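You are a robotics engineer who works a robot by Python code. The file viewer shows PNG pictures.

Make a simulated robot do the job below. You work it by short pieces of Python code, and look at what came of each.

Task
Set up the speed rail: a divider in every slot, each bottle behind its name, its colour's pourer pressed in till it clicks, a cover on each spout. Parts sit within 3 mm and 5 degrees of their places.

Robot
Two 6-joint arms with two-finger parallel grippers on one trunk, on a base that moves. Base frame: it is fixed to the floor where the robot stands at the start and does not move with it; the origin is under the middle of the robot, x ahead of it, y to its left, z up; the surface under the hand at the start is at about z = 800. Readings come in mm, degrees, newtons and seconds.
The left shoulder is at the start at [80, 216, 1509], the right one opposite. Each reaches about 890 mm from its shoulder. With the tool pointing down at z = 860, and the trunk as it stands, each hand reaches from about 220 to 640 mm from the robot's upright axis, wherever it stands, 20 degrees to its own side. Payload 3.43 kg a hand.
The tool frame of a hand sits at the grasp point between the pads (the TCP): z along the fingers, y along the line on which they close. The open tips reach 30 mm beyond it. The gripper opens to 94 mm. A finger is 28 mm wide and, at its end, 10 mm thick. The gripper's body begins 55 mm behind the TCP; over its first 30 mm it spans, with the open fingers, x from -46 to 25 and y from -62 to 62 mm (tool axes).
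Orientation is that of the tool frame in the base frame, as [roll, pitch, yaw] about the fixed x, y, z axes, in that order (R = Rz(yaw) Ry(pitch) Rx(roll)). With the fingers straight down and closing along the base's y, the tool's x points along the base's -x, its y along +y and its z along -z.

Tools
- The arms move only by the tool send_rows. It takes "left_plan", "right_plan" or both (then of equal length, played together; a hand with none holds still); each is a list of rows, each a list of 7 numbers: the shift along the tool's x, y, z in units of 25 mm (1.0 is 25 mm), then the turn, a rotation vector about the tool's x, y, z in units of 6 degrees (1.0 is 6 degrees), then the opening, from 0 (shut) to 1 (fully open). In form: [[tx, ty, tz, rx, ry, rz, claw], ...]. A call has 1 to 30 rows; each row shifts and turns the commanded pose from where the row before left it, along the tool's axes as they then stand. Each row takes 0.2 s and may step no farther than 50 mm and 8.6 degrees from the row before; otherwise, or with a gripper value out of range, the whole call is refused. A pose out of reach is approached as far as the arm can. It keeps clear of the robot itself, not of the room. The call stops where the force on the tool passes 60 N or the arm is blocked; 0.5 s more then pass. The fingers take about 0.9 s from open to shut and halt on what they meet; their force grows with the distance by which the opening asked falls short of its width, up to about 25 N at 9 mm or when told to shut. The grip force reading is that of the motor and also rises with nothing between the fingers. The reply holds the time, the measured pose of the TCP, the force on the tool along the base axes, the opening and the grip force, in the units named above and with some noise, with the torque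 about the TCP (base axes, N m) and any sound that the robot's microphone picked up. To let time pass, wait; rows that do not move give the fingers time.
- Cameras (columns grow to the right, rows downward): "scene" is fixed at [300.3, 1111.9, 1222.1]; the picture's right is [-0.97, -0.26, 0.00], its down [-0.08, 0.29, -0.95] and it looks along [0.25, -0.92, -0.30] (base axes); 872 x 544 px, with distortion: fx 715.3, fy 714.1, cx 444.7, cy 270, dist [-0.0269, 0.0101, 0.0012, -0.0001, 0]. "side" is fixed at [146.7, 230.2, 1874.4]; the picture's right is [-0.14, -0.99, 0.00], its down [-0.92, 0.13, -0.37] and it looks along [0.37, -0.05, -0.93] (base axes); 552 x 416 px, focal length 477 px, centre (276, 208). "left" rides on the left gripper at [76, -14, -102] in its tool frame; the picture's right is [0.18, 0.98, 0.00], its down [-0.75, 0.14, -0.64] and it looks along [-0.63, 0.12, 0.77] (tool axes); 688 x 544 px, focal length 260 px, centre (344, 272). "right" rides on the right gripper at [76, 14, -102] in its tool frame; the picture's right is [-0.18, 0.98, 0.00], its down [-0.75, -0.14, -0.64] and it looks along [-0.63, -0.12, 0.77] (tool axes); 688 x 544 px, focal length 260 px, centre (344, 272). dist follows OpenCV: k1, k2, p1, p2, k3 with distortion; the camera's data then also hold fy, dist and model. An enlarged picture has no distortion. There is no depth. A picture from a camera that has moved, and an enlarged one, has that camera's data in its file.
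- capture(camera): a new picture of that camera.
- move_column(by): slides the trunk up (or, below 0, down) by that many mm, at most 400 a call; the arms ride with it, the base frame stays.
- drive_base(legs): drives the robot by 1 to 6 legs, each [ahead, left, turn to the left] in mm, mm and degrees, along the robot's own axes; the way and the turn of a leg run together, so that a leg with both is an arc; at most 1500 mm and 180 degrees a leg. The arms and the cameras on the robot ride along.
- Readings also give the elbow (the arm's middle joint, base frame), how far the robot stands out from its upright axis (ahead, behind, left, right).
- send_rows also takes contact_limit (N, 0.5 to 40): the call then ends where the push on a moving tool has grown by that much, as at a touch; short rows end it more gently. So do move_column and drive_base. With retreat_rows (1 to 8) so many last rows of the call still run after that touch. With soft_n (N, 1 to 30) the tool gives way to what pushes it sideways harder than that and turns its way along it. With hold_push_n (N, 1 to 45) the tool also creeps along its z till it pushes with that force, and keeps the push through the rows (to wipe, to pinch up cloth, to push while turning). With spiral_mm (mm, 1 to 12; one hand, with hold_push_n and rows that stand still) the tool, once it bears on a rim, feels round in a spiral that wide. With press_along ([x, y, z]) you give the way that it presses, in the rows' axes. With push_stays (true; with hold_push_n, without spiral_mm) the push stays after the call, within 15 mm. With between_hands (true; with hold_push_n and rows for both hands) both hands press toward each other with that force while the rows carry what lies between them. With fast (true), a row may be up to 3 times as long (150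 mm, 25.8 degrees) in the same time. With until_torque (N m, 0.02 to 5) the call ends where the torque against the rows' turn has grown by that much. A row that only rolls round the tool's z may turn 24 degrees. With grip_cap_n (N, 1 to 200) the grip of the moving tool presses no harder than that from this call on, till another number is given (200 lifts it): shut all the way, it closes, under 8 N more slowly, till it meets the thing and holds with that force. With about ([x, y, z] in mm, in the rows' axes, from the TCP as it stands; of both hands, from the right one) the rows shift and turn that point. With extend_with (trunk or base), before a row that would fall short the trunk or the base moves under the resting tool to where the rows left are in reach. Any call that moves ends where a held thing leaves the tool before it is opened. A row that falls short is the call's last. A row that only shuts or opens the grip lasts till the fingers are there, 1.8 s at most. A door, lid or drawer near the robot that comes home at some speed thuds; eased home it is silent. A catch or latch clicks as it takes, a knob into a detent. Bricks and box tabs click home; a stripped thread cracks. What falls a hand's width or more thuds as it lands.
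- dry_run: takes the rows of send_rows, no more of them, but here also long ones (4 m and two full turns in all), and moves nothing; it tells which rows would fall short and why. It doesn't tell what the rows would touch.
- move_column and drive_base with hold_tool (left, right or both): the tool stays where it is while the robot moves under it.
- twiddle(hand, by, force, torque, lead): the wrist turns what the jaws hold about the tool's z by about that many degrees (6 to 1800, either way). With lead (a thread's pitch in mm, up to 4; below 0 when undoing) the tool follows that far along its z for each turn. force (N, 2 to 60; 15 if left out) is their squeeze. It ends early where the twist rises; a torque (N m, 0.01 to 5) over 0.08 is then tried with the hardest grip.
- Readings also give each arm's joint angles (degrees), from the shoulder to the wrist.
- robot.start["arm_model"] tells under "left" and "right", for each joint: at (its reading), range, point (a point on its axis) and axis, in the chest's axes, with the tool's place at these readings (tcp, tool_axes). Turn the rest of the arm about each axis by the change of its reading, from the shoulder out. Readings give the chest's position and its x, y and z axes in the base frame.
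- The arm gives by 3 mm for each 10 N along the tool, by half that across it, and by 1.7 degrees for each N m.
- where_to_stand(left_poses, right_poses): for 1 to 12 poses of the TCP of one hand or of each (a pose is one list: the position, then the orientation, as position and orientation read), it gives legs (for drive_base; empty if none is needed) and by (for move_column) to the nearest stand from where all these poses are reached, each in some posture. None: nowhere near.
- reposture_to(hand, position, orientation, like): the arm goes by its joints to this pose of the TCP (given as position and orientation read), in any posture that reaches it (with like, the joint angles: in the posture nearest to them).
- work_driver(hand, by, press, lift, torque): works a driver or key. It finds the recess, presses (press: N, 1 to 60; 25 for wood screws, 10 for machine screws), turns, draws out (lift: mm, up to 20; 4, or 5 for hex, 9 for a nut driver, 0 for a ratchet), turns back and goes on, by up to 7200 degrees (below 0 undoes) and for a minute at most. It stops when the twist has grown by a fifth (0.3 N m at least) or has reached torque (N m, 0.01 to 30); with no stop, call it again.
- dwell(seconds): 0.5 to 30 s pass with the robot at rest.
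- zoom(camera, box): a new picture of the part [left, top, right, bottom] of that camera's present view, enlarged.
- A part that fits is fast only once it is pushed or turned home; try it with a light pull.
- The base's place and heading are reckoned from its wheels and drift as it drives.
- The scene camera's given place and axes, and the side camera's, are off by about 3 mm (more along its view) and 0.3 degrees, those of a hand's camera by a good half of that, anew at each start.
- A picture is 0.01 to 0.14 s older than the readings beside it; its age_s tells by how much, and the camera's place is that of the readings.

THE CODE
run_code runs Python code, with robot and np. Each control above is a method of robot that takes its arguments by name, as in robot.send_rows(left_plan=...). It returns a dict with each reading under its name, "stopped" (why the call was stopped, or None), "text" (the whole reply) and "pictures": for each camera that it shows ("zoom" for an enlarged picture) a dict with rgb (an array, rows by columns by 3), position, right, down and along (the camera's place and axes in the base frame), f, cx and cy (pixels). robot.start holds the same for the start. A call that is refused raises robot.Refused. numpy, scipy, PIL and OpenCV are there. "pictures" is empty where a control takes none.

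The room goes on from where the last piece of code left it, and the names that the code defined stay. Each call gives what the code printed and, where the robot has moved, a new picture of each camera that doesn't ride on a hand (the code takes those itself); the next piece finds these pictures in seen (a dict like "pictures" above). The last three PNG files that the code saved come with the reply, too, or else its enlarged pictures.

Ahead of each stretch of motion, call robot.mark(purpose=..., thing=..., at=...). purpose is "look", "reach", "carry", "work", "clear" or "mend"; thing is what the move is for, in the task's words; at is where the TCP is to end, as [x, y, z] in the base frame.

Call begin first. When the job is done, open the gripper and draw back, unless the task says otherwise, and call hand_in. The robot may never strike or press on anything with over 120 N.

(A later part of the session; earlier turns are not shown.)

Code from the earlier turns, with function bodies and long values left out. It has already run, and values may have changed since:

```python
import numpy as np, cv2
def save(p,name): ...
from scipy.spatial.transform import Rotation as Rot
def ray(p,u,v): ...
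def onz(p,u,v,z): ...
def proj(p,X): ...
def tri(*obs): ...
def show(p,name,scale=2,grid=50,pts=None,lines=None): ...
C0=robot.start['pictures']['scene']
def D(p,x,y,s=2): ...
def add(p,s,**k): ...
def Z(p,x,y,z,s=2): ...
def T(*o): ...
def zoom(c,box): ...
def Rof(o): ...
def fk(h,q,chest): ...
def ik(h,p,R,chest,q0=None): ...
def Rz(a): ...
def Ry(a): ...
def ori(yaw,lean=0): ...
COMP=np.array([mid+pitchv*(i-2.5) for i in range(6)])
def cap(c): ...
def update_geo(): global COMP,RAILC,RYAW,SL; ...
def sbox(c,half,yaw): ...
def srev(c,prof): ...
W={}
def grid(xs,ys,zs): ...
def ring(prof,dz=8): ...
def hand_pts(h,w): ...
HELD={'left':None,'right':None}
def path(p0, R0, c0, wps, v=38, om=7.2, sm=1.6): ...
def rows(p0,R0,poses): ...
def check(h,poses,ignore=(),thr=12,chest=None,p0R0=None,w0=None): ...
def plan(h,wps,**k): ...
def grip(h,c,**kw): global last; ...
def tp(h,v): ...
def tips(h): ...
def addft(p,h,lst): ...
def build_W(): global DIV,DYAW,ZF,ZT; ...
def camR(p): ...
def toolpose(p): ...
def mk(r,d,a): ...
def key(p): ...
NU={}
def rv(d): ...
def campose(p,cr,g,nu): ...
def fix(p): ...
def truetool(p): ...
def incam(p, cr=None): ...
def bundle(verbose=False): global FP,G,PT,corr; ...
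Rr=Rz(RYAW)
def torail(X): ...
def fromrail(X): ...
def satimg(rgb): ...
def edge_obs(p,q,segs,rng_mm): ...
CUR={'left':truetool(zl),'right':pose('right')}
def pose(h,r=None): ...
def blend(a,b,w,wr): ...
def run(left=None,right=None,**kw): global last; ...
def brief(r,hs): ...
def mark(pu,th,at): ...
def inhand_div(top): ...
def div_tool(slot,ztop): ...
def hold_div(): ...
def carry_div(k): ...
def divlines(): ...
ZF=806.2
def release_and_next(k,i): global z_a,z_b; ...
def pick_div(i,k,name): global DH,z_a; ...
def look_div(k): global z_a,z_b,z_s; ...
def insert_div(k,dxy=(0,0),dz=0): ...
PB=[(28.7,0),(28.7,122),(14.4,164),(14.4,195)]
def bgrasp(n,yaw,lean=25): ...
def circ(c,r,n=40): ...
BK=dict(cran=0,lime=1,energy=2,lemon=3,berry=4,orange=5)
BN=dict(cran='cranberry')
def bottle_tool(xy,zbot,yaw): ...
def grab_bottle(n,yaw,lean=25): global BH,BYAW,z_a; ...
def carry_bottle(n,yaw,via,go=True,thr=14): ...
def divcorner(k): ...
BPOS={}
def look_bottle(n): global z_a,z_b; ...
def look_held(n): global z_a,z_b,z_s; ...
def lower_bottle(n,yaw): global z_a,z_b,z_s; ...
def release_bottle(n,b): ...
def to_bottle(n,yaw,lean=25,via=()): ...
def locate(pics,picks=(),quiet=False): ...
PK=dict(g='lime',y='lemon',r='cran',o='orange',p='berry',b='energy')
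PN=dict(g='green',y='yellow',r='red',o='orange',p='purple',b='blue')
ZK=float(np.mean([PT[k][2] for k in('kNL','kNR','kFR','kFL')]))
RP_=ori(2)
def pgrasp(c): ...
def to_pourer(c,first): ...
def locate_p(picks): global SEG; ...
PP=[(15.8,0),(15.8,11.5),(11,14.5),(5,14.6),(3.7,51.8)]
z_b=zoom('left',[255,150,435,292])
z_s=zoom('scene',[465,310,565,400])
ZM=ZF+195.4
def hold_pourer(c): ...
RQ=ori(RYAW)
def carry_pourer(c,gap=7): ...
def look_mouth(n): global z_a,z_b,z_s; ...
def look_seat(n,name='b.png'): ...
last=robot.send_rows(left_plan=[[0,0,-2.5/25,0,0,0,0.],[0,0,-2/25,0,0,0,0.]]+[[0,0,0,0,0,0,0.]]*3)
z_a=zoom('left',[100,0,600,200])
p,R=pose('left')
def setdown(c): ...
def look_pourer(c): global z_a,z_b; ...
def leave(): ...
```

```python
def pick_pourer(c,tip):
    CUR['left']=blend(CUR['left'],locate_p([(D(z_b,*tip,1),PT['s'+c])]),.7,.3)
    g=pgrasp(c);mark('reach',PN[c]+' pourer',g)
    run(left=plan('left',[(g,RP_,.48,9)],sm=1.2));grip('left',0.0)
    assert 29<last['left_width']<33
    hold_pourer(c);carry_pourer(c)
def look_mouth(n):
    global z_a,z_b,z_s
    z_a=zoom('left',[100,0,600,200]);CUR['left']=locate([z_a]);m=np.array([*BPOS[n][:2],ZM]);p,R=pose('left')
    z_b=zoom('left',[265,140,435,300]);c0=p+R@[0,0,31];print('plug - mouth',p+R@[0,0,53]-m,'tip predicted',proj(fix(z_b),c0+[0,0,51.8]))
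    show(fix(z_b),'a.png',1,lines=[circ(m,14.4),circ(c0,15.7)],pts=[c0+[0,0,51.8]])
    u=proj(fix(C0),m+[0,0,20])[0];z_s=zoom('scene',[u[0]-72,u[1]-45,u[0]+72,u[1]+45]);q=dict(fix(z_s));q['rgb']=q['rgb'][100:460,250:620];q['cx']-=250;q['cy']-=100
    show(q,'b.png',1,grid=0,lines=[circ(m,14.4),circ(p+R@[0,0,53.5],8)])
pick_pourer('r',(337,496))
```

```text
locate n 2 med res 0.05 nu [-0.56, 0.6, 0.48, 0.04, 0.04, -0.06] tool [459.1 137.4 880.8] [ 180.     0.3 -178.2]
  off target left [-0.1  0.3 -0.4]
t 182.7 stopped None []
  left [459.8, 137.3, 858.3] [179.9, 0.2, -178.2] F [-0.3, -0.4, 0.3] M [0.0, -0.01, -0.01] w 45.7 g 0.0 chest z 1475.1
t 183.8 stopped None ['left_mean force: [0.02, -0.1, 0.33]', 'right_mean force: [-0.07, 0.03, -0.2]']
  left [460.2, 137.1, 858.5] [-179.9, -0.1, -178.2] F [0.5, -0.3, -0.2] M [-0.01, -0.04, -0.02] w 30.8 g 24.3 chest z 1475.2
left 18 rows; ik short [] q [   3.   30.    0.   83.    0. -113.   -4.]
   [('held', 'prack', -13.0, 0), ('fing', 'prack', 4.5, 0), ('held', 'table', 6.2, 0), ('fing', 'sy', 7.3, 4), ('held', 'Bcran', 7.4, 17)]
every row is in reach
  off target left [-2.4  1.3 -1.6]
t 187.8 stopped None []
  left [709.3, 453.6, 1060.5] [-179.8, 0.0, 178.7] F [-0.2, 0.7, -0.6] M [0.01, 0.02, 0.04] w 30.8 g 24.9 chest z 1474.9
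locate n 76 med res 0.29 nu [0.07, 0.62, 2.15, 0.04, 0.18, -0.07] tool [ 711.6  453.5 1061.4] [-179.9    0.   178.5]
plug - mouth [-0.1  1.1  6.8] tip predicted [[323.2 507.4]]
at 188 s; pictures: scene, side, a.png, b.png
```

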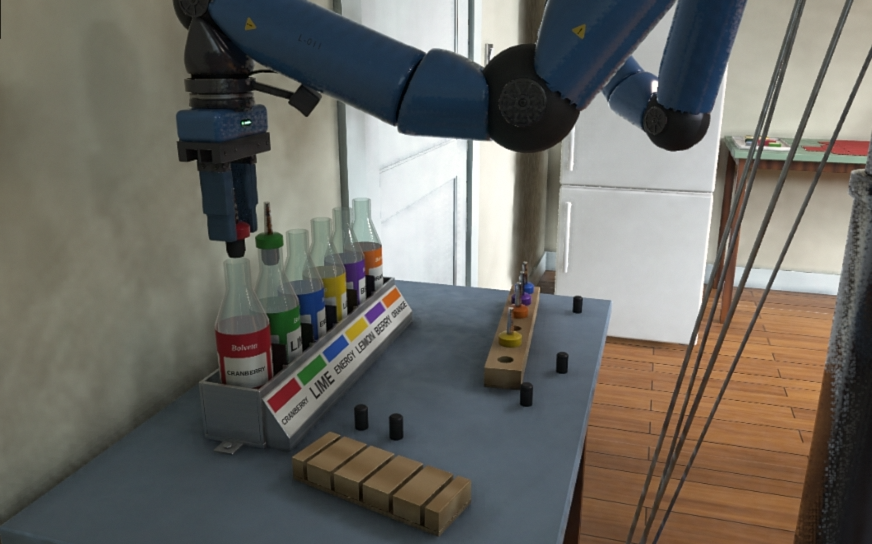

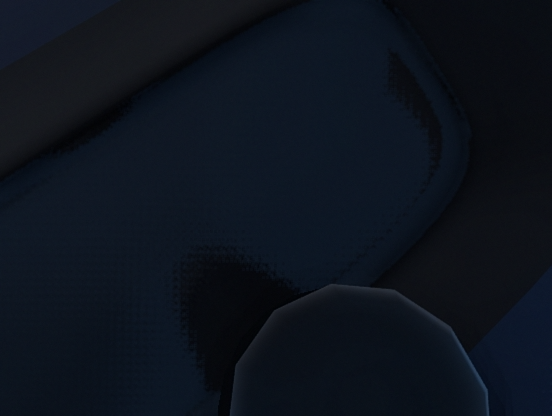

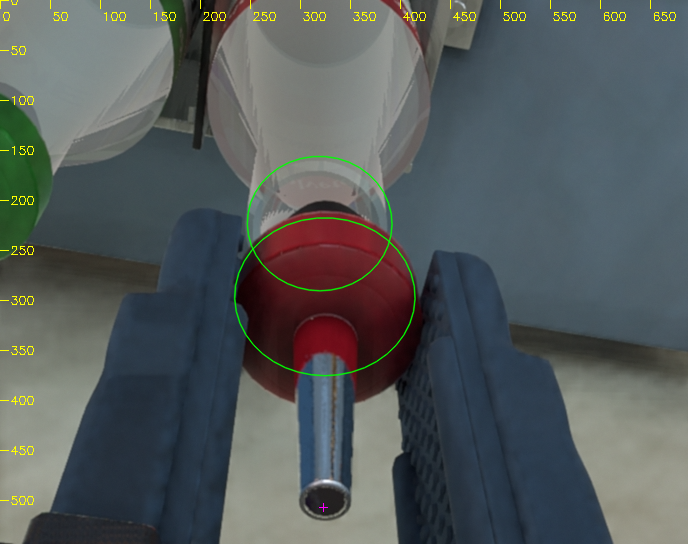

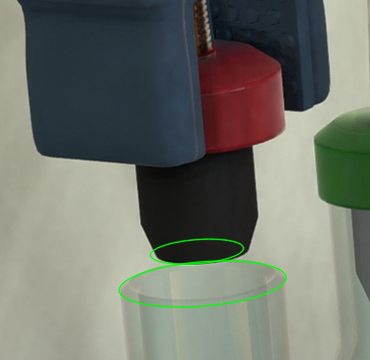

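```python
def press(c,off=(0,0)):
    global last
    n=PK[c];m=BPOS[n];p,R=pose('left');e=np.array([m[0]+off[0],m[1]+off[1],ZM+31])
    mark('work','press the %s pourer into the %s bottle'%(PN[c],BN.get(n,n)),e)
    run(left=plan('left',[(np.r_[e[:2],p[2]-5],RQ,0,5),(e-[0,0,1.5],RQ,0,5)],sm=1),contact_limit=8);heard='snap' in last['text']
    if last['left_position'][2]>ZM+31+3.5: print('not down');look_seat(n);return False
    last=robot.send_rows(left_plan=[[0,0,0,0,0,0,0.]]*6,hold_push_n=20);brief(last,['left']);heard|='snap' in last['text']
    if not heard: print('no snap');look_seat(n);return False
    up=last['left_ft_force'][2]*.4+.15*18.5+3.2;mark('work','light pull on the %s pourer'%PN[c],e+[0,0,2])
    last=robot.send_rows(left_plan=[[0,0,-up*f/25,0,0,0,0.] for f in(.35,.3,.2,.15)]+[[0,0,0,0,0,0,0.]]*3);brief(last,['left'])
    z_a=zoom('left',[100,0,600,200]);CUR['left']=locate([z_a]);p,R=pose('left');print('above seat',p[2]-31-ZM)
    return last['left_mean force'][2]<-1.7
ok=press('r',(.7,0))
if ok: setdown('r');to_pourer('y',leave())
```

```text
off target left [ 0.6 -0.   1.6]
t 189.6 stopped None []
  left [713.0, 452.3, 1032.7] [-179.8, 0.0, 178.7] F [0.3, 0.8, 5.1] M [0.03, 0.01, 0.01] w 30.8 g 24.9 chest z 1475.1
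t 191.0 stopped None ['left_mean force: [0.1, 0.1, 16.15]', 'right_mean force: [0.16, -0.08, 0.01]', 'heard: snap']
  left [711.2, 452.1, 1032.1] [-179.9, 0.5, 178.6] F [0.2, 0.3, 19.9] M [-0.01, 0.11, -0.01] w 30.8 g 25.4 chest z 1474.2
t 192.5 stopped None ['left_mean force: [0.21, -0.06, -2.62]', 'right_mean force: [0.03, -0.17, -0.09]']
  left [712.1, 453.1, 1034.7] [-179.8, 0.1, 178.6] F [-0.3, 0.5, -2.6] M [-0.03, -0.01, 0.02] w 30.8 g 25.4 chest z 1475.0
locate n 73 med res 0.25 nu [-0.25, 0.26, 1.87, 0.03, 0.22, -0.03] tool [ 712.6  452.4 1035.3] [-179.9   -0.1  178.5]
above seat 2.7349582248531306
  off target left [-1.   0.2  1.1]
t 193.3 stopped None []
  left [710.6, 452.4, 1032.0] [-179.9, 0.1, 178.6] F [-0.2, -1.3, 0.0] M [-0.01, 0.08, 0.01] w 30.8 g 24.7 chest z 1475.1
locate n 73 med res 0.26 nu [-0.04, 0.69, 1.54, 0.06, 0.18, -0.02] tool [ 711.3  452.  1033.1] [-179.9    0.   178.5]
top [  0.2   0.  163.5] foot [  0.2  -0.3 -62.9]
t 194.4 stopped None ['left_mean force: [-0.14, 0.2, 0.73]', 'right_mean force: [-0.25, -0.12, -0.03]']
  left [710.4, 452.1, 1030.1] [-179.9, 0.1, 178.6] F [-0.7, 0.2, -0.3] M [0.0, -0.01, 0.0] w 45.6 g 0.1 chest z 1475.0
left 16 rows; ik short [] q [-42.  -0.   0.  92.   0. -92.  44.]
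   [('fing', 'Pcran', 6.5, 1), ('fing', 'Bcran', 8.1, 1)]
every row is in reach
  off target left [-0.6  0.7 -1.7]
t 198.0 stopped None []
  left [455.2, 193.4, 879.0] [179.7, -0.1, -178.0] F [0.9, -0.1, 0.6] M [0.0, 0.03, -0.01] w 45.6 g 0.1 chest z 1475.0
tip predicted [[341.4 496. ]]
at 198 s; pictures: scene, side, a.png
```

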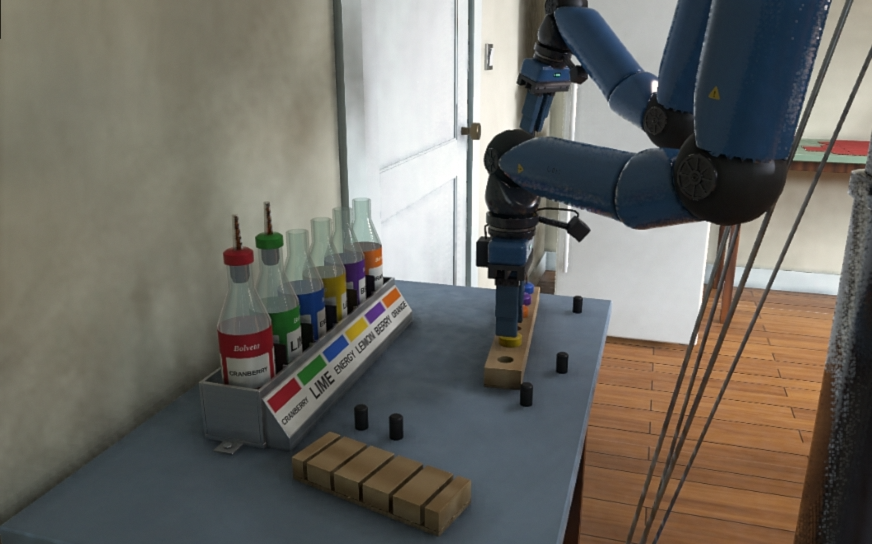

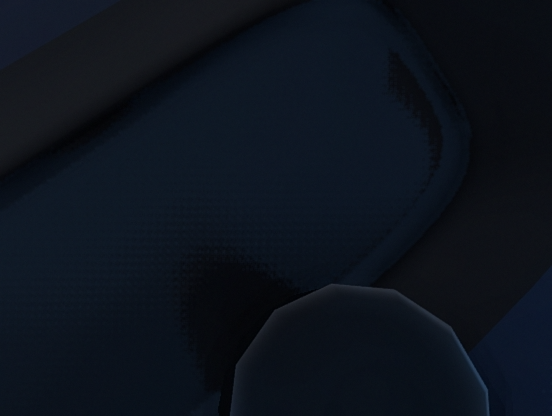

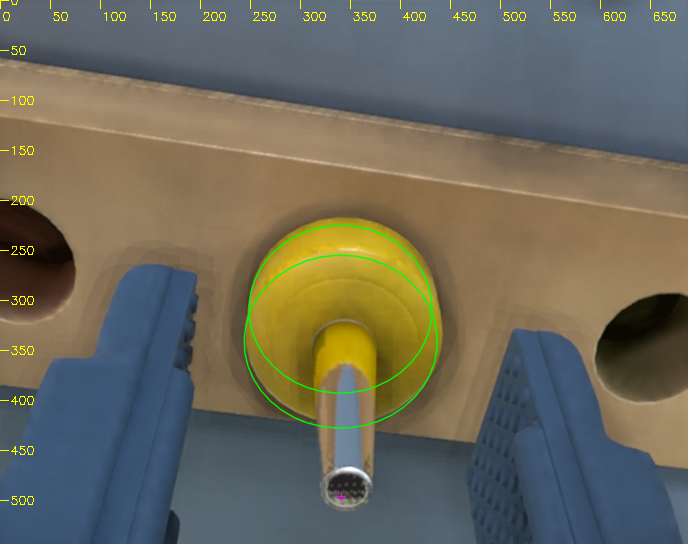

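```python
z_s=zoom('scene',[195,190,355,400]);
show(fix(z_s),'b.png',1.5,lines=[circ([*COMP[k][:2],ZF+122],28.7) for k in range(2)]+[circ([*COMP[k][:2],ZM],15.7 if k<2 else 14.4) for k in range(6)],pts=[[*COMP[k][:2],ZM+51.8] for k in range(2)])
z_t=zoom('scene',[195,290,340,380]);
show(fix(z_t),'c.png',1.5,lines=[circ([*COMP[k][:2],ZF+122],28.7) for k in range(1)],pts=[PT['railFL'],PT['railNL']])
```

```text
at 198 s; pictures: b.png, c.png
```

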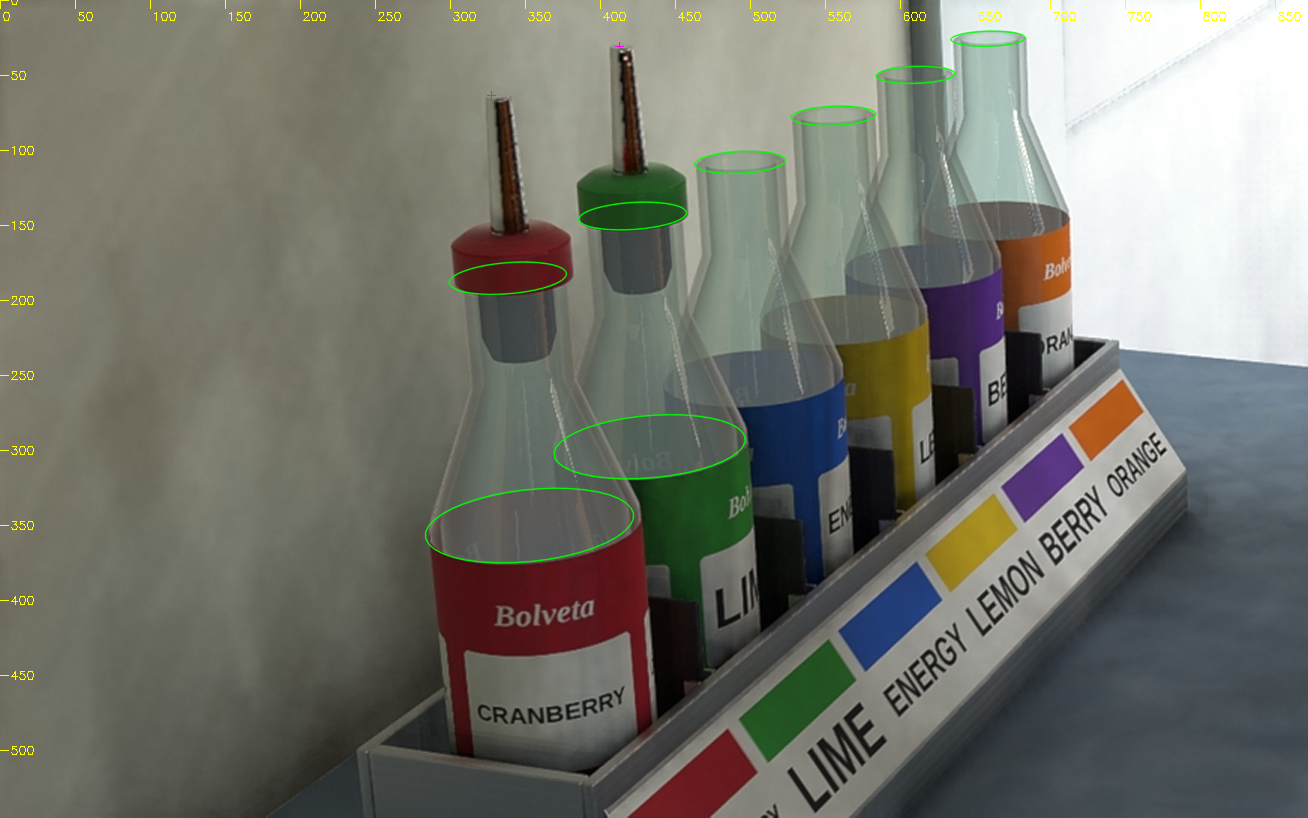

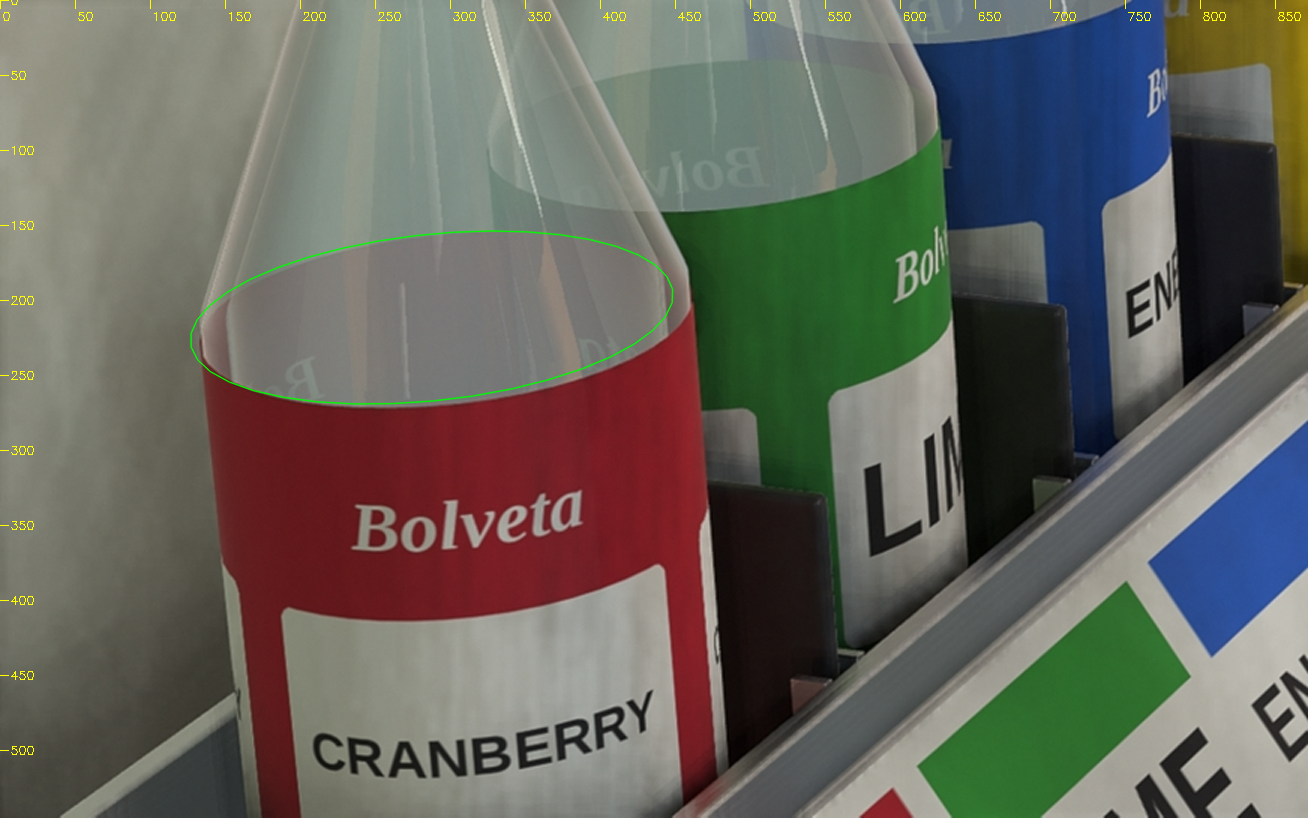

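```python
BPOS['cran']=np.r_[COMP[0][:2]+[-1.8,-.3],ZF];W['Bcran']=srev(BPOS['cran'],PB);W['Pcran']=srev([*BPOS['cran'][:2],ZM],PP)
PIN=np.zeros(3)
def inhand_tip(tip):
    global PIN
    o,d=ray(incam(z_b),*tip);X=o+d*(31-51.8-o[2])/d[2];PIN=np.array([X[0],X[1]*.5,0]);print('in hand',X)
    return tuple(-(pose('left')[1]@PIN)[:2])
def setdown(c):
    n=PK[c];k=BK[n];p,R=pose('left');ax=lambda h:p+R@(PIN+[0,0,h]);dxy=(COMP[k]-ax(170))[:2]*.8
    e=np.r_[p[:2]+dxy,ZM+31-.4-1.1];mark('work','set the '+BN.get(n,n)+' bottle back down',e)
    run(left=plan('left',[(np.r_[e[:2],p[2]-.8],R,0,2),(e,R,0,2.5)],sm=.6))
    z_a=zoom('left',[100,0,600,200]);p,R=locate([z_a]);CUR['left']=(np.r_[p[:2],e[2]],R)
    print('top',(ax(31)-COMP[k])@Rr,'foot',(ax(226.4)-COMP[k])@Rr)
    BPOS[n]=np.r_[ax(170)[:2],ZF];W['B'+n]=srev(BPOS[n],PB);W['P'+n]=srev([*BPOS[n][:2],ZM],PP)
    mark('clear',PN[c]+' pourer',p+[-45,0,8]);grip('left',.48);HELD['left']=None
pick_pourer('y',(347,487))
```

```text
locate n 2 med res 0.03 nu [0.23, 0.58, 1.04, 0.04, 0.04, -0.06] tool [456.7 192.1 880.8] [ 179.6   -0.1 -178.2]
  off target left [-0.3  0.7 -0.3]
t 199.0 stopped None []
  left [455.5, 193.4, 858.4] [-179.7, -0.1, -177.5] F [-1.1, -0.5, -0.5] M [0.0, 0.02, 0.01] w 45.6 g 0.1 chest z 1475.0
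t 200.3 stopped None ['left_mean force: [0.29, 0.0, 0.16]', 'right_mean force: [0.08, -0.1, -0.16]']
  left [455.2, 193.3, 858.4] [-179.6, -0.1, -177.5] F [0.3, 0.0, 0.1] M [0.02, 0.01, 0.0] w 30.6 g 24.7 chest z 1475.0
left 14 rows; ik short [] q [ -19.   34.    0.   76.    0. -110.   18.]
   [('held', 'prack', -13.0, 0), ('fing', 'prack', 4.5, 0), ('held', 'table', 6.3, 0), ('held', 'Blemon', 7.4, 13)]
every row is in reach
  off target left [-0.6  1.4  1.2]
t 203.5 stopped None []
  left [705.6, 249.4, 1063.3] [180.0, 0.1, 178.7] F [0.7, -0.2, -0.2] M [0.05, 0.0, 0.01] w 30.6 g 25.1 chest z 1473.7
locate n 120 med res 0.28 nu [0.32, -0.23, 0.61, -0.02, 0.2, -0.07] tool [ 706.1  249.6 1063.6] [-179.9   -0.   178.6]
plug - mouth [-0.1  1.5  9. ] tip predicted [[323.8 507.3]]
at 203 s; pictures: scene, side, a.png, b.png
```

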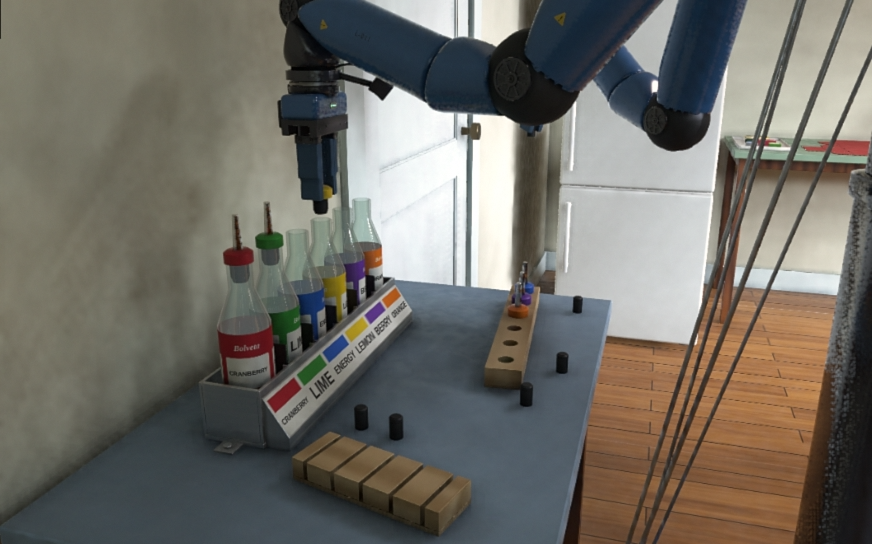

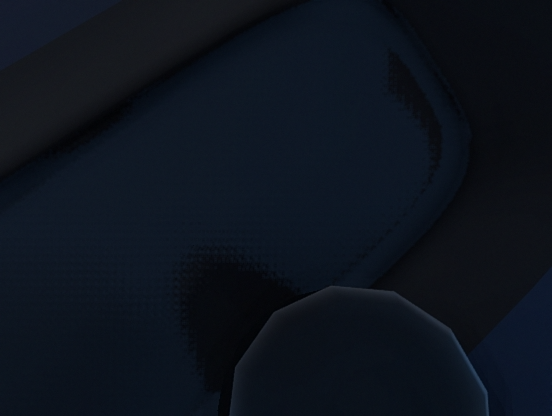

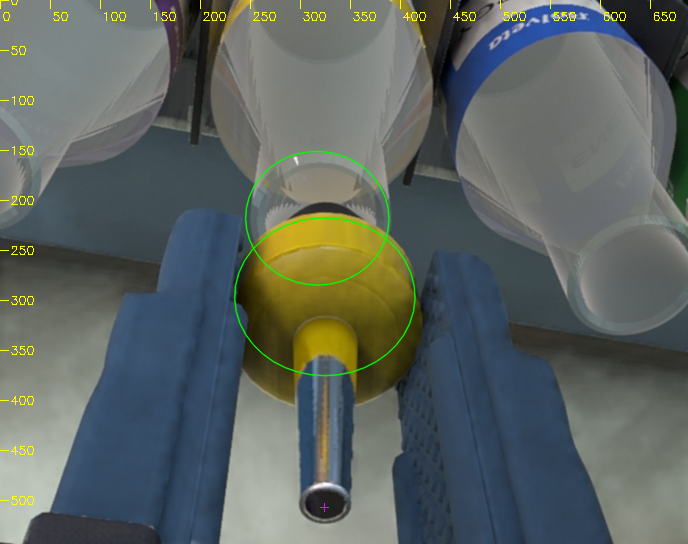

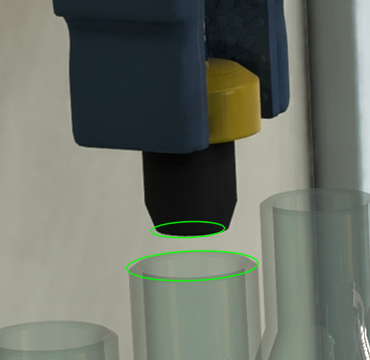

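```python
off=inhand_tip((326,502));ok=press('y',(off[0],off[1]+.4))
if ok: setdown('y');to_pourer('o',leave())
```

```text
in hand [  1.    0.  -20.8]
  off target left [-1.  -1.2  0.3]
t 205.6 stopped None []
  left [706.2, 247.1, 1031.4] [-179.9, 0.2, 178.9] F [-0.6, 0.3, 5.1] M [0.02, 0.04, 0.01] w 30.6 g 25.1 chest z 1473.7
t 206.9 stopped None ['left_mean force: [-1.39, 1.77, 16.52]', 'right_mean force: [-0.07, 0.06, 0.03]', 'heard: snap']
  left [707.0, 247.6, 1030.8] [-179.9, 0.3, 178.9] F [-2.5, 1.7, 19.5] M [0.16, 0.17, -0.04] w 30.6 g 24.8 chest z 1474.6
t 208.4 stopped None ['left_mean force: [0.08, -0.04, -3.11]', 'right_mean force: [-0.15, 0.06, 0.3]']
  left [706.6, 247.5, 1034.5] [-179.8, 0.1, 178.7] F [0.1, 0.0, -2.7] M [-0.01, 0.0, 0.0] w 30.6 g 24.7 chest z 1474.8
locate n 120 med res 0.25 nu [0.54, 0.49, 0.51, -0.04, 0.19, -0.05] tool [ 707.8  247.2 1035.1] [-180.     0.   178.7]
above seat 2.535407911920288
  off target left [-0.1  0.4  0.2]
t 209.2 stopped None []
  left [707.1, 248.3, 1031.3] [-180.0, 0.0, 178.7] F [-0.6, 0.4, -0.7] M [0.0, 0.02, 0.03] w 30.6 g 24.8 chest z 1474.9
locate n 120 med res 0.25 nu [-0.02, 0.59, 1.5, 0.02, 0.5, -0.02] tool [ 708.2  248.1 1032.2] [-180.    -0.3  178.6]
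top [  0.9   0.  131.6] foot [ -0.   -0.  -63.8]
t 210.2 stopped None ['left_mean force: [-0.37, -0.31, 0.63]', 'right_mean force: [-0.02, 0.2, -0.09]']
  left [705.5, 248.8, 1030.9] [-180.0, 0.0, 178.7] F [0.2, 0.4, 0.3] M [0.0, 0.0, 0.01] w 44.5 g 0.0 chest z 1474.8
left 14 rows; ik short [] q [-52.  14.   0.  74.   0. -88.  54.]
   [('fing', 'Plemon', 6.3, 0), ('fing', 'Blemon', 7.8, 0)]
every row is in reach
  off target left [-0.2 -1.  -2. ]
t 213.3 stopped None []
  left [463.4, 80.1, 878.7] [179.9, 0.3, -177.8] F [0.1, -0.9, 0.1] M [0.02, 0.02, -0.01] w 44.5 g 0.0 chest z 1474.9
tip predicted [[347.6 501. ]]
at 213 s; pictures: scene, side, a.png
```

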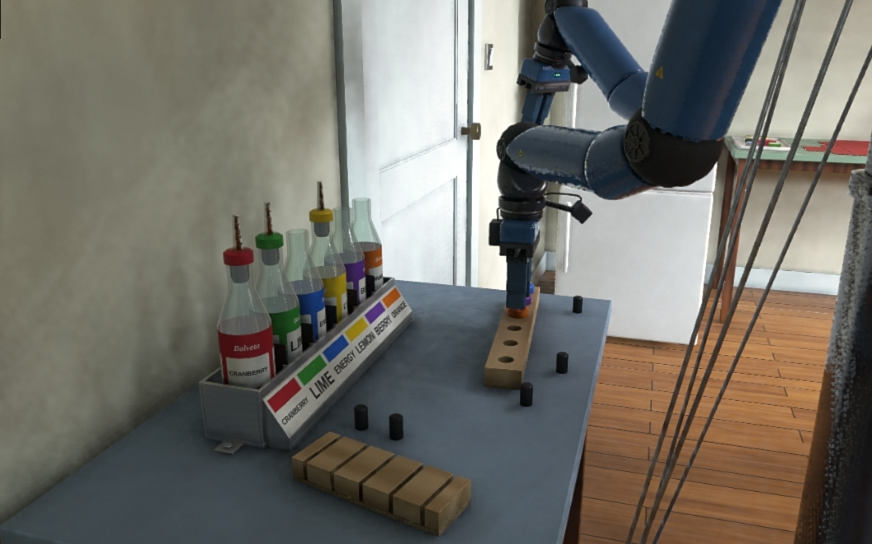

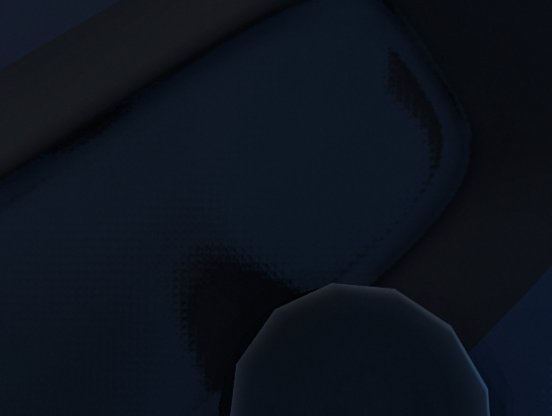

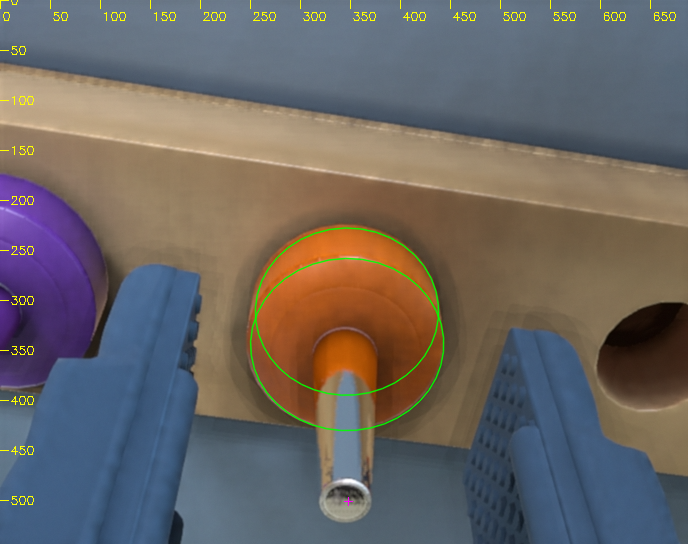

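```python
pick_pourer('o',(345,500))
```

```text
locate n 2 med res 0.02 nu [-0.05, 0.92, 0.9, 0.04, 0.04, -0.06] tool [462.9  80.4 880.2] [-180.     0.3 -178.1]
  off target left [-0.9  1.2 -1.3]
t 214.4 stopped None []
  left [462.7, 82.3, 857.4] [-180.0, 0.3, -177.8] F [0.0, -0.3, 0.6] M [0.01, 0.0, -0.03] w 44.6 g 0.2 chest z 1474.9
t 215.3 stopped None ['left_mean force: [-0.16, 0.05, 1.99]', 'right_mean force: [0.06, 0.3, 0.12]']
  left [462.9, 82.4, 857.5] [179.9, 0.3, -177.8] F [-0.8, -0.6, 2.1] M [0.02, 0.05, -0.01] w 30.7 g 24.9 chest z 1474.6
left 14 rows; ik short [] q [ -32.   45.    0.   57.    0. -101.   30.]
   [('held', 'prack', -12.8, 0), ('fing', 'prack', 4.2, 0), ('held', 'table', 6.0, 0), ('held', 'Borange', 7.4, 13)]
every row is in reach
  off target left [ 0.9 -0.5 -0.6]
t 218.4 stopped None []
  left [703.1, 111.5, 1061.5] [179.9, 0.1, 178.7] F [-0.2, 0.1, -0.3] M [-0.02, 0.03, 0.02] w 30.7 g 25.1 chest z 1474.5
locate n 95 med res 0.26 nu [-0.25, 0.59, 1.08, 0.06, 0.24, -0.08] tool [ 703.2  111.9 1062.2] [179.9  -0.1 178.5]
plug - mouth [0.9 0.1 7.6] tip predicted [[325.3 507. ]]
at 218 s; pictures: scene, side, a.png, b.png
```

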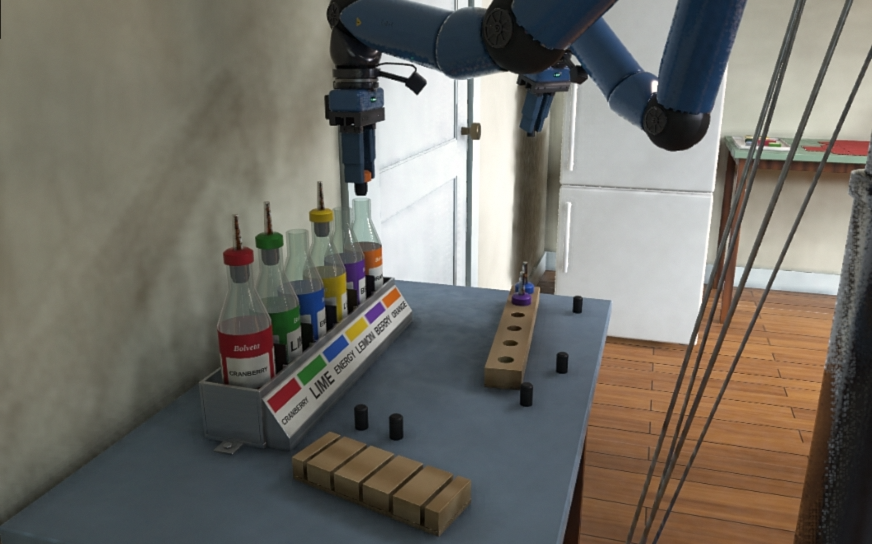

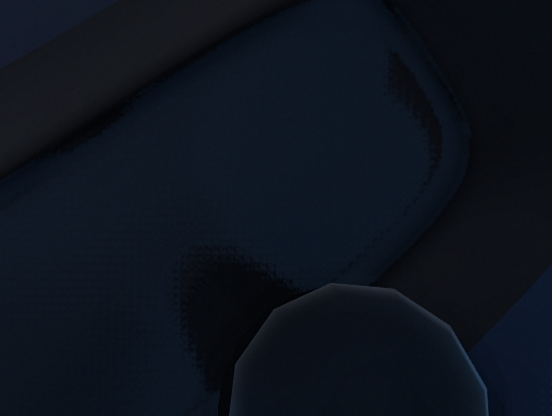

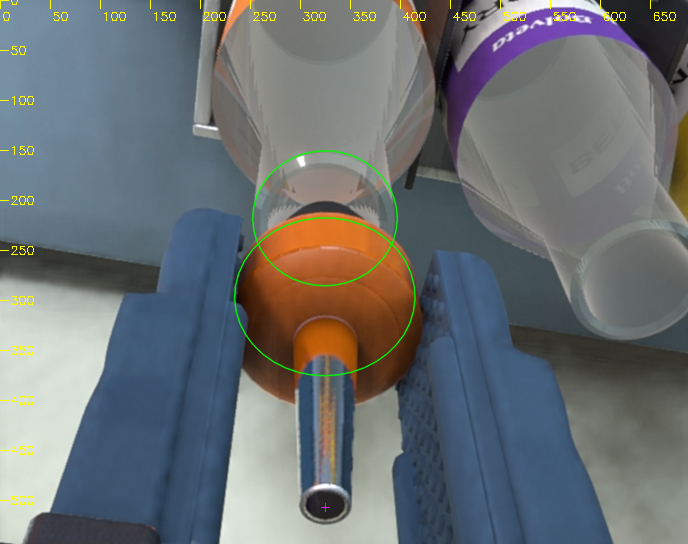

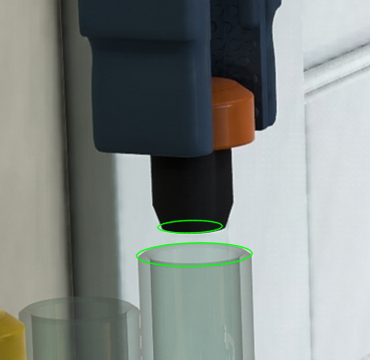

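```python
off=inhand_tip((326,503));ok=press('o',off)
if ok: setdown('o');to_pourer('p',leave())
```

```text
in hand [  0.8   0.1 -20.8]
  off target left [0.2 0.1 1.1]
t 220.4 stopped None []
  left [703.2, 112.0, 1032.2] [180.0, 0.2, 178.7] F [-0.3, -0.7, 6.0] M [0.0, -0.01, 0.0] w 30.7 g 24.8 chest z 1474.6
t 221.8 stopped None ['left_mean force: [-0.9, 1.54, 16.12]', 'right_mean force: [0.33, 0.14, 0.05]', 'heard: snap']
  left [701.3, 111.5, 1031.5] [179.9, 0.5, 178.6] F [-1.7, 2.4, 20.4] M [0.1, 0.04, 0.01] w 30.7 g 25.3 chest z 1475.3
t 223.4 stopped None ['left_mean force: [0.12, -0.03, -2.13]', 'right_mean force: [0.0, 0.02, -0.1]']
  left [703.2, 111.8, 1034.5] [179.9, 0.1, 178.6] F [0.1, 0.1, -2.5] M [-0.01, 0.01, -0.02] w 30.7 g 25.8 chest z 1474.7
locate n 88 med res 0.24 nu [-0.3, 0.4, 1.16, -0.02, 0.21, -0.1] tool [ 703.5  111.9 1034.7] [179.9  -0.1 178.5]
above seat 2.0679306096534447
  off target left [-0.2  0.  -0.6]
t 224.3 stopped None []
  left [703.6, 112.0, 1030.5] [180.0, 0.2, 178.6] F [-0.2, -0.6, -0.7] M [-0.02, -0.04, 0.03] w 30.7 g 24.4 chest z 1474.8
locate n 87 med res 0.24 nu [0.52, 0.23, 0.95, -0.07, 0.1, 0.0] tool [ 703.3  111.9 1032.5] [-180.     0.   178.5]
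top [ -0.4  -0.3 131.9] foot [ -0.3  -0.4 -63.5]
t 225.1 stopped None ['left_mean force: [-0.11, -0.15, 0.23]', 'right_mean force: [0.14, -0.03, -0.14]']
  left [704.0, 112.0, 1030.1] [180.0, 0.2, 178.6] F [0.7, 0.3, -0.2] M [-0.01, 0.01, 0.01] w 45.6 g 0.0 chest z 1474.7
left 13 rows; ik short [] q [-56.  23.   0.  61.   0. -84.  58.]
   [('fing', 'Porange', 6.4, 1), ('fing', 'Borange', 8.1, 1)]
every row is in reach
  off target left [-0.4 -0.6 -1.2]
t 228.1 stopped None []
  left [467.2, 24.8, 879.5] [-179.8, 0.2, -177.8] F [0.1, 0.3, -0.1] M [-0.01, -0.01, 0.02] w 45.6 g 0.1 chest z 1474.6
tip predicted [[350.  499.4]]
at 228 s; pictures: scene, side, a.png
```

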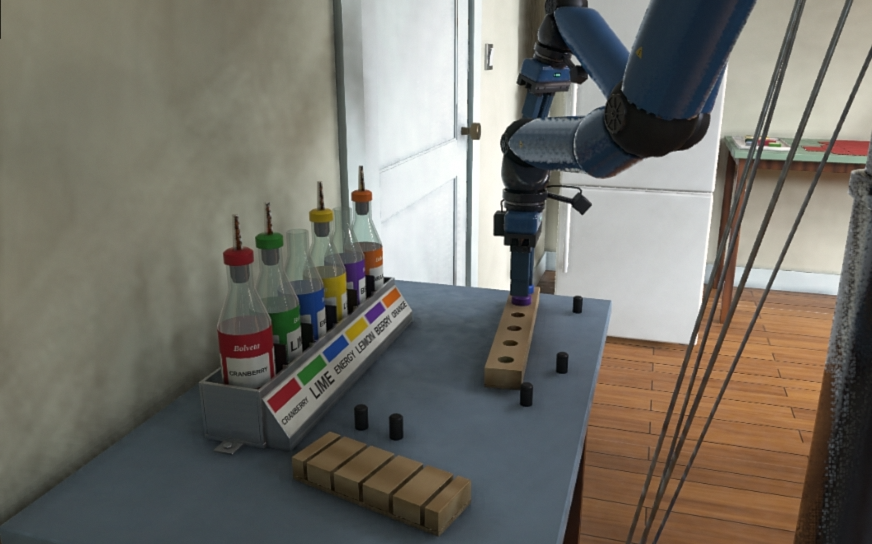

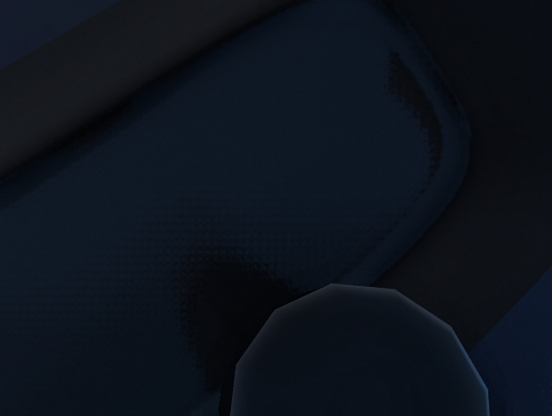

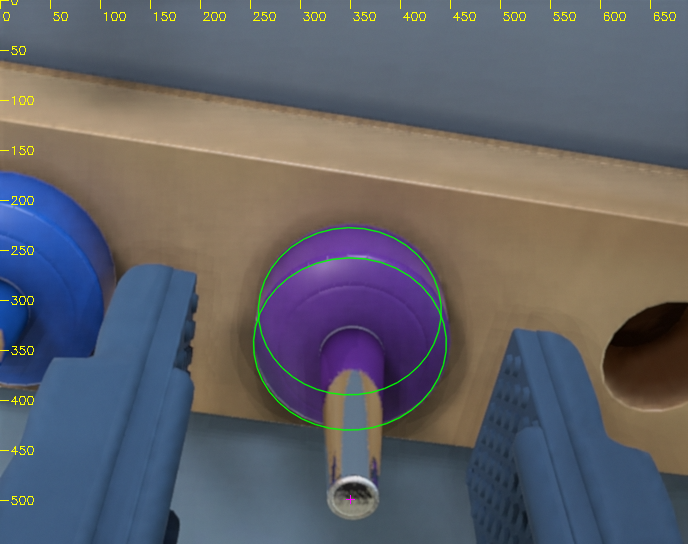

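```python
def pgrasp(c): return np.array([PT['s'+c][0]-.6,PT['s'+c][1],ZK+31.6])
pick_pourer('p',(353,497))
```

```text
locate n 2 med res 0.06 nu [0.13, 1.22, 1.08, 0.04, 0.04, -0.06] tool [467.5  23.7 880.2] [-179.7    0.2 -177.9]
  off target left [0.7 0.9 0.5]
t 229.1 stopped None []
  left [467.7, 26.3, 859.5] [179.8, 0.0, -177.8] F [1.1, -0.9, 0.5] M [-0.01, -0.01, -0.03] w 45.6 g 0.1 chest z 1474.7
t 230.3 stopped None ['left_mean force: [0.18, 0.41, -0.01]', 'right_mean force: [-0.01, 0.14, -0.24]']
  left [467.9, 26.2, 859.6] [179.7, 0.0, -177.8] F [0.6, 0.6, -0.9] M [0.01, 0.02, -0.02] w 30.5 g 24.6 chest z 1474.6
left 15 rows; ik short [] q [ -26.   38.    0.   69.    0. -107.   25.]
   [('held', 'prack', -12.6, 0), ('fing', 'prack', 4.9, 0), ('held', 'table', 6.7, 0), ('held', 'Bberry', 7.4, 14)]
every row is in reach
  off target left [0.2 0.  0.1]
t 233.8 stopped None []
  left [704.4, 179.3, 1062.2] [179.9, 0.1, 178.7] F [-0.2, 0.3, 0.2] M [0.01, -0.05, -0.04] w 30.5 g 25.1 chest z 1474.7
locate n 115 med res 0.27 nu [0.14, 1.96, 0.59, -0.05, 0.21, 0.03] tool [ 704.7  179.4 1062.9] [179.9   0.  178.5]
plug - mouth [0.5 0.3 8.3] tip predicted [[325.2 507.7]]
at 234 s; pictures: scene, side, a.png, b.png
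```

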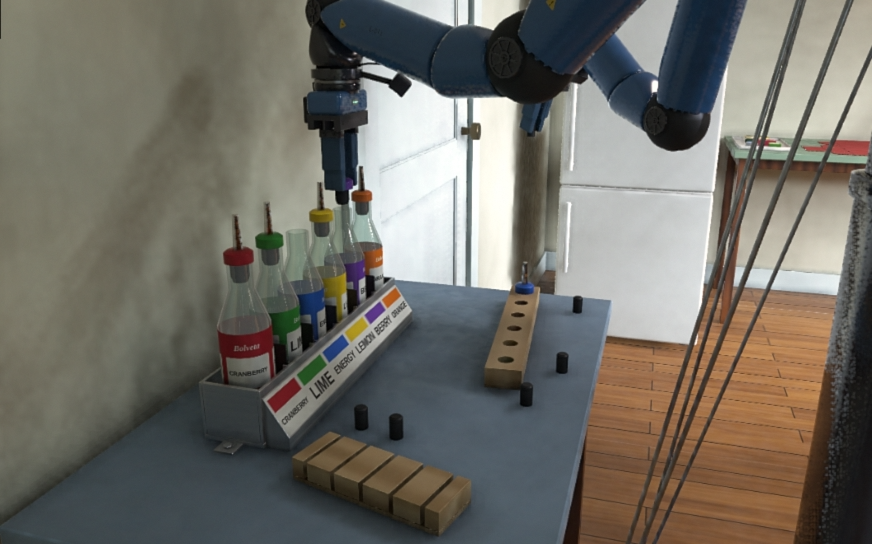

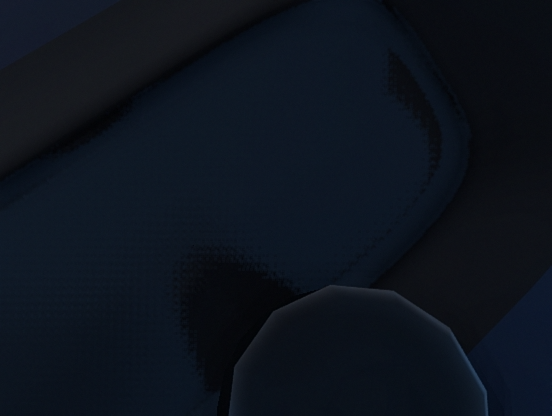

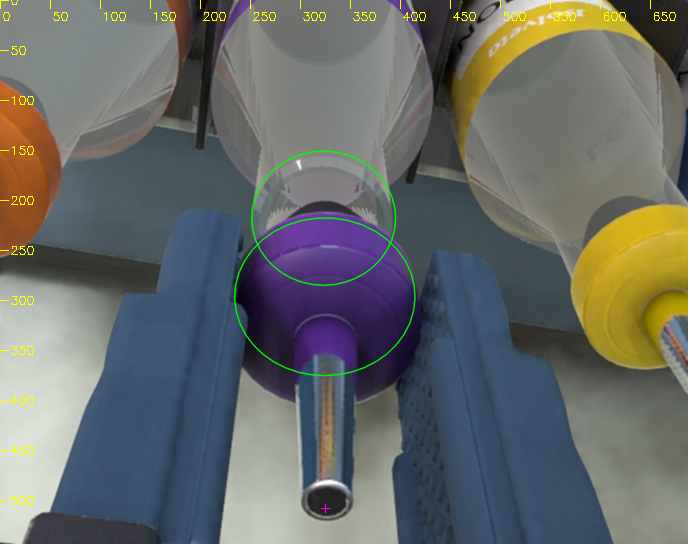

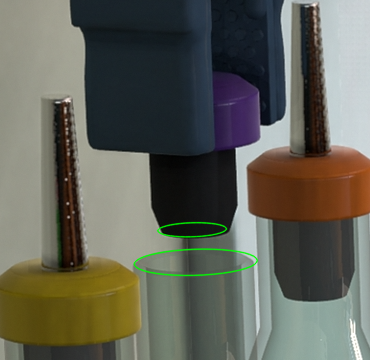

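```python
PIN=np.array([.5,0,0]);ZM0=ZM;ZM=ZM0+1
ok=press('p',(.5,0))
if ok: setdown('p')
ZM=ZM0;W['Pberry']=srev([*BPOS['berry'][:2],ZM],PP)
if ok: to_pourer('b',leave())
```

```text
off target left [0.3 0.9 1.1]
t 235.8 stopped None []
  left [705.0, 180.2, 1033.2] [179.9, 0.2, 178.8] F [-0.6, 0.0, 4.0] M [0.0, 0.02, 0.05] w 30.5 g 24.6 chest z 1474.2
t 237.1 stopped None ['left_mean force: [0.33, 1.57, 15.82]', 'right_mean force: [-0.08, 0.15, 0.03]', 'heard: snap']
  left [704.4, 179.5, 1031.3] [-180.0, 0.2, 178.7] F [-0.2, 1.1, 21.6] M [0.16, 0.04, -0.02] w 30.5 g 25.1 chest z 1473.9
t 238.6 stopped None ['left_mean force: [-0.06, 0.14, -2.98]', 'right_mean force: [-0.12, -0.05, -0.14]']
  left [703.0, 179.5, 1034.7] [180.0, -0.3, 178.5] F [-0.7, -0.7, -2.4] M [0.02, 0.0, 0.02] w 30.5 g 25.1 chest z 1474.9
locate n 108 med res 0.25 nu [1.19, 2.14, 1.35, 0.07, 0.12, -0.1] tool [ 704.3  179.4 1035.8] [-180.    -0.3  178.5]
above seat 2.216252075038369
  off target left [-0.9  0.9  0.5]
t 239.7 stopped None []
  left [704.6, 181.0, 1032.6] [-179.9, -0.2, 178.5] F [0.1, -0.1, -0.5] M [-0.01, -0.02, 0.02] w 30.5 g 25.1 chest z 1475.0
locate n 107 med res 0.24 nu [-0.28, 0.39, 0.82, -0.01, 0.28, -0.06] tool [ 706.2  179.7 1033.1] [-179.9   -0.2  178.5]
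top [  1.1  -0.5 132.5] foot [  0.4  -1.  -62.9]
t 240.4 stopped None ['left_mean force: [-0.3, -0.06, 0.13]', 'right_mean force: [-0.02, -0.22, -0.05]']
  left [704.9, 180.9, 1032.2] [-179.9, -0.2, 178.5] F [-0.3, -0.2, -0.3] M [0.02, 0.0, -0.02] w 45.5 g 0.0 chest z 1474.9
left 15 rows; ik short [] q [-59.  35.   0.  41.   0. -76.  61.]
   [('fing', 'Pberry', 6.7, 1), ('fing', 'Bberry', 8.2, 0)]
left hand would fall short: row 11, 12, 13 (row 11: the arm would meet the robot's body; short by 9.0 mm and 0.0 degrees; no clear posture reaches the last pose from here; it does with the base 0.0 mm ahead and -100.0 to the left; it does with the tool turned by [-15.0, -1.0, 0.0] degrees about the base axes; with extend_with the robot looks for a place from which the rows are in reach)
at 240 s; pictures: scene, side, 379_zoom.png, 381_zoom.png
```

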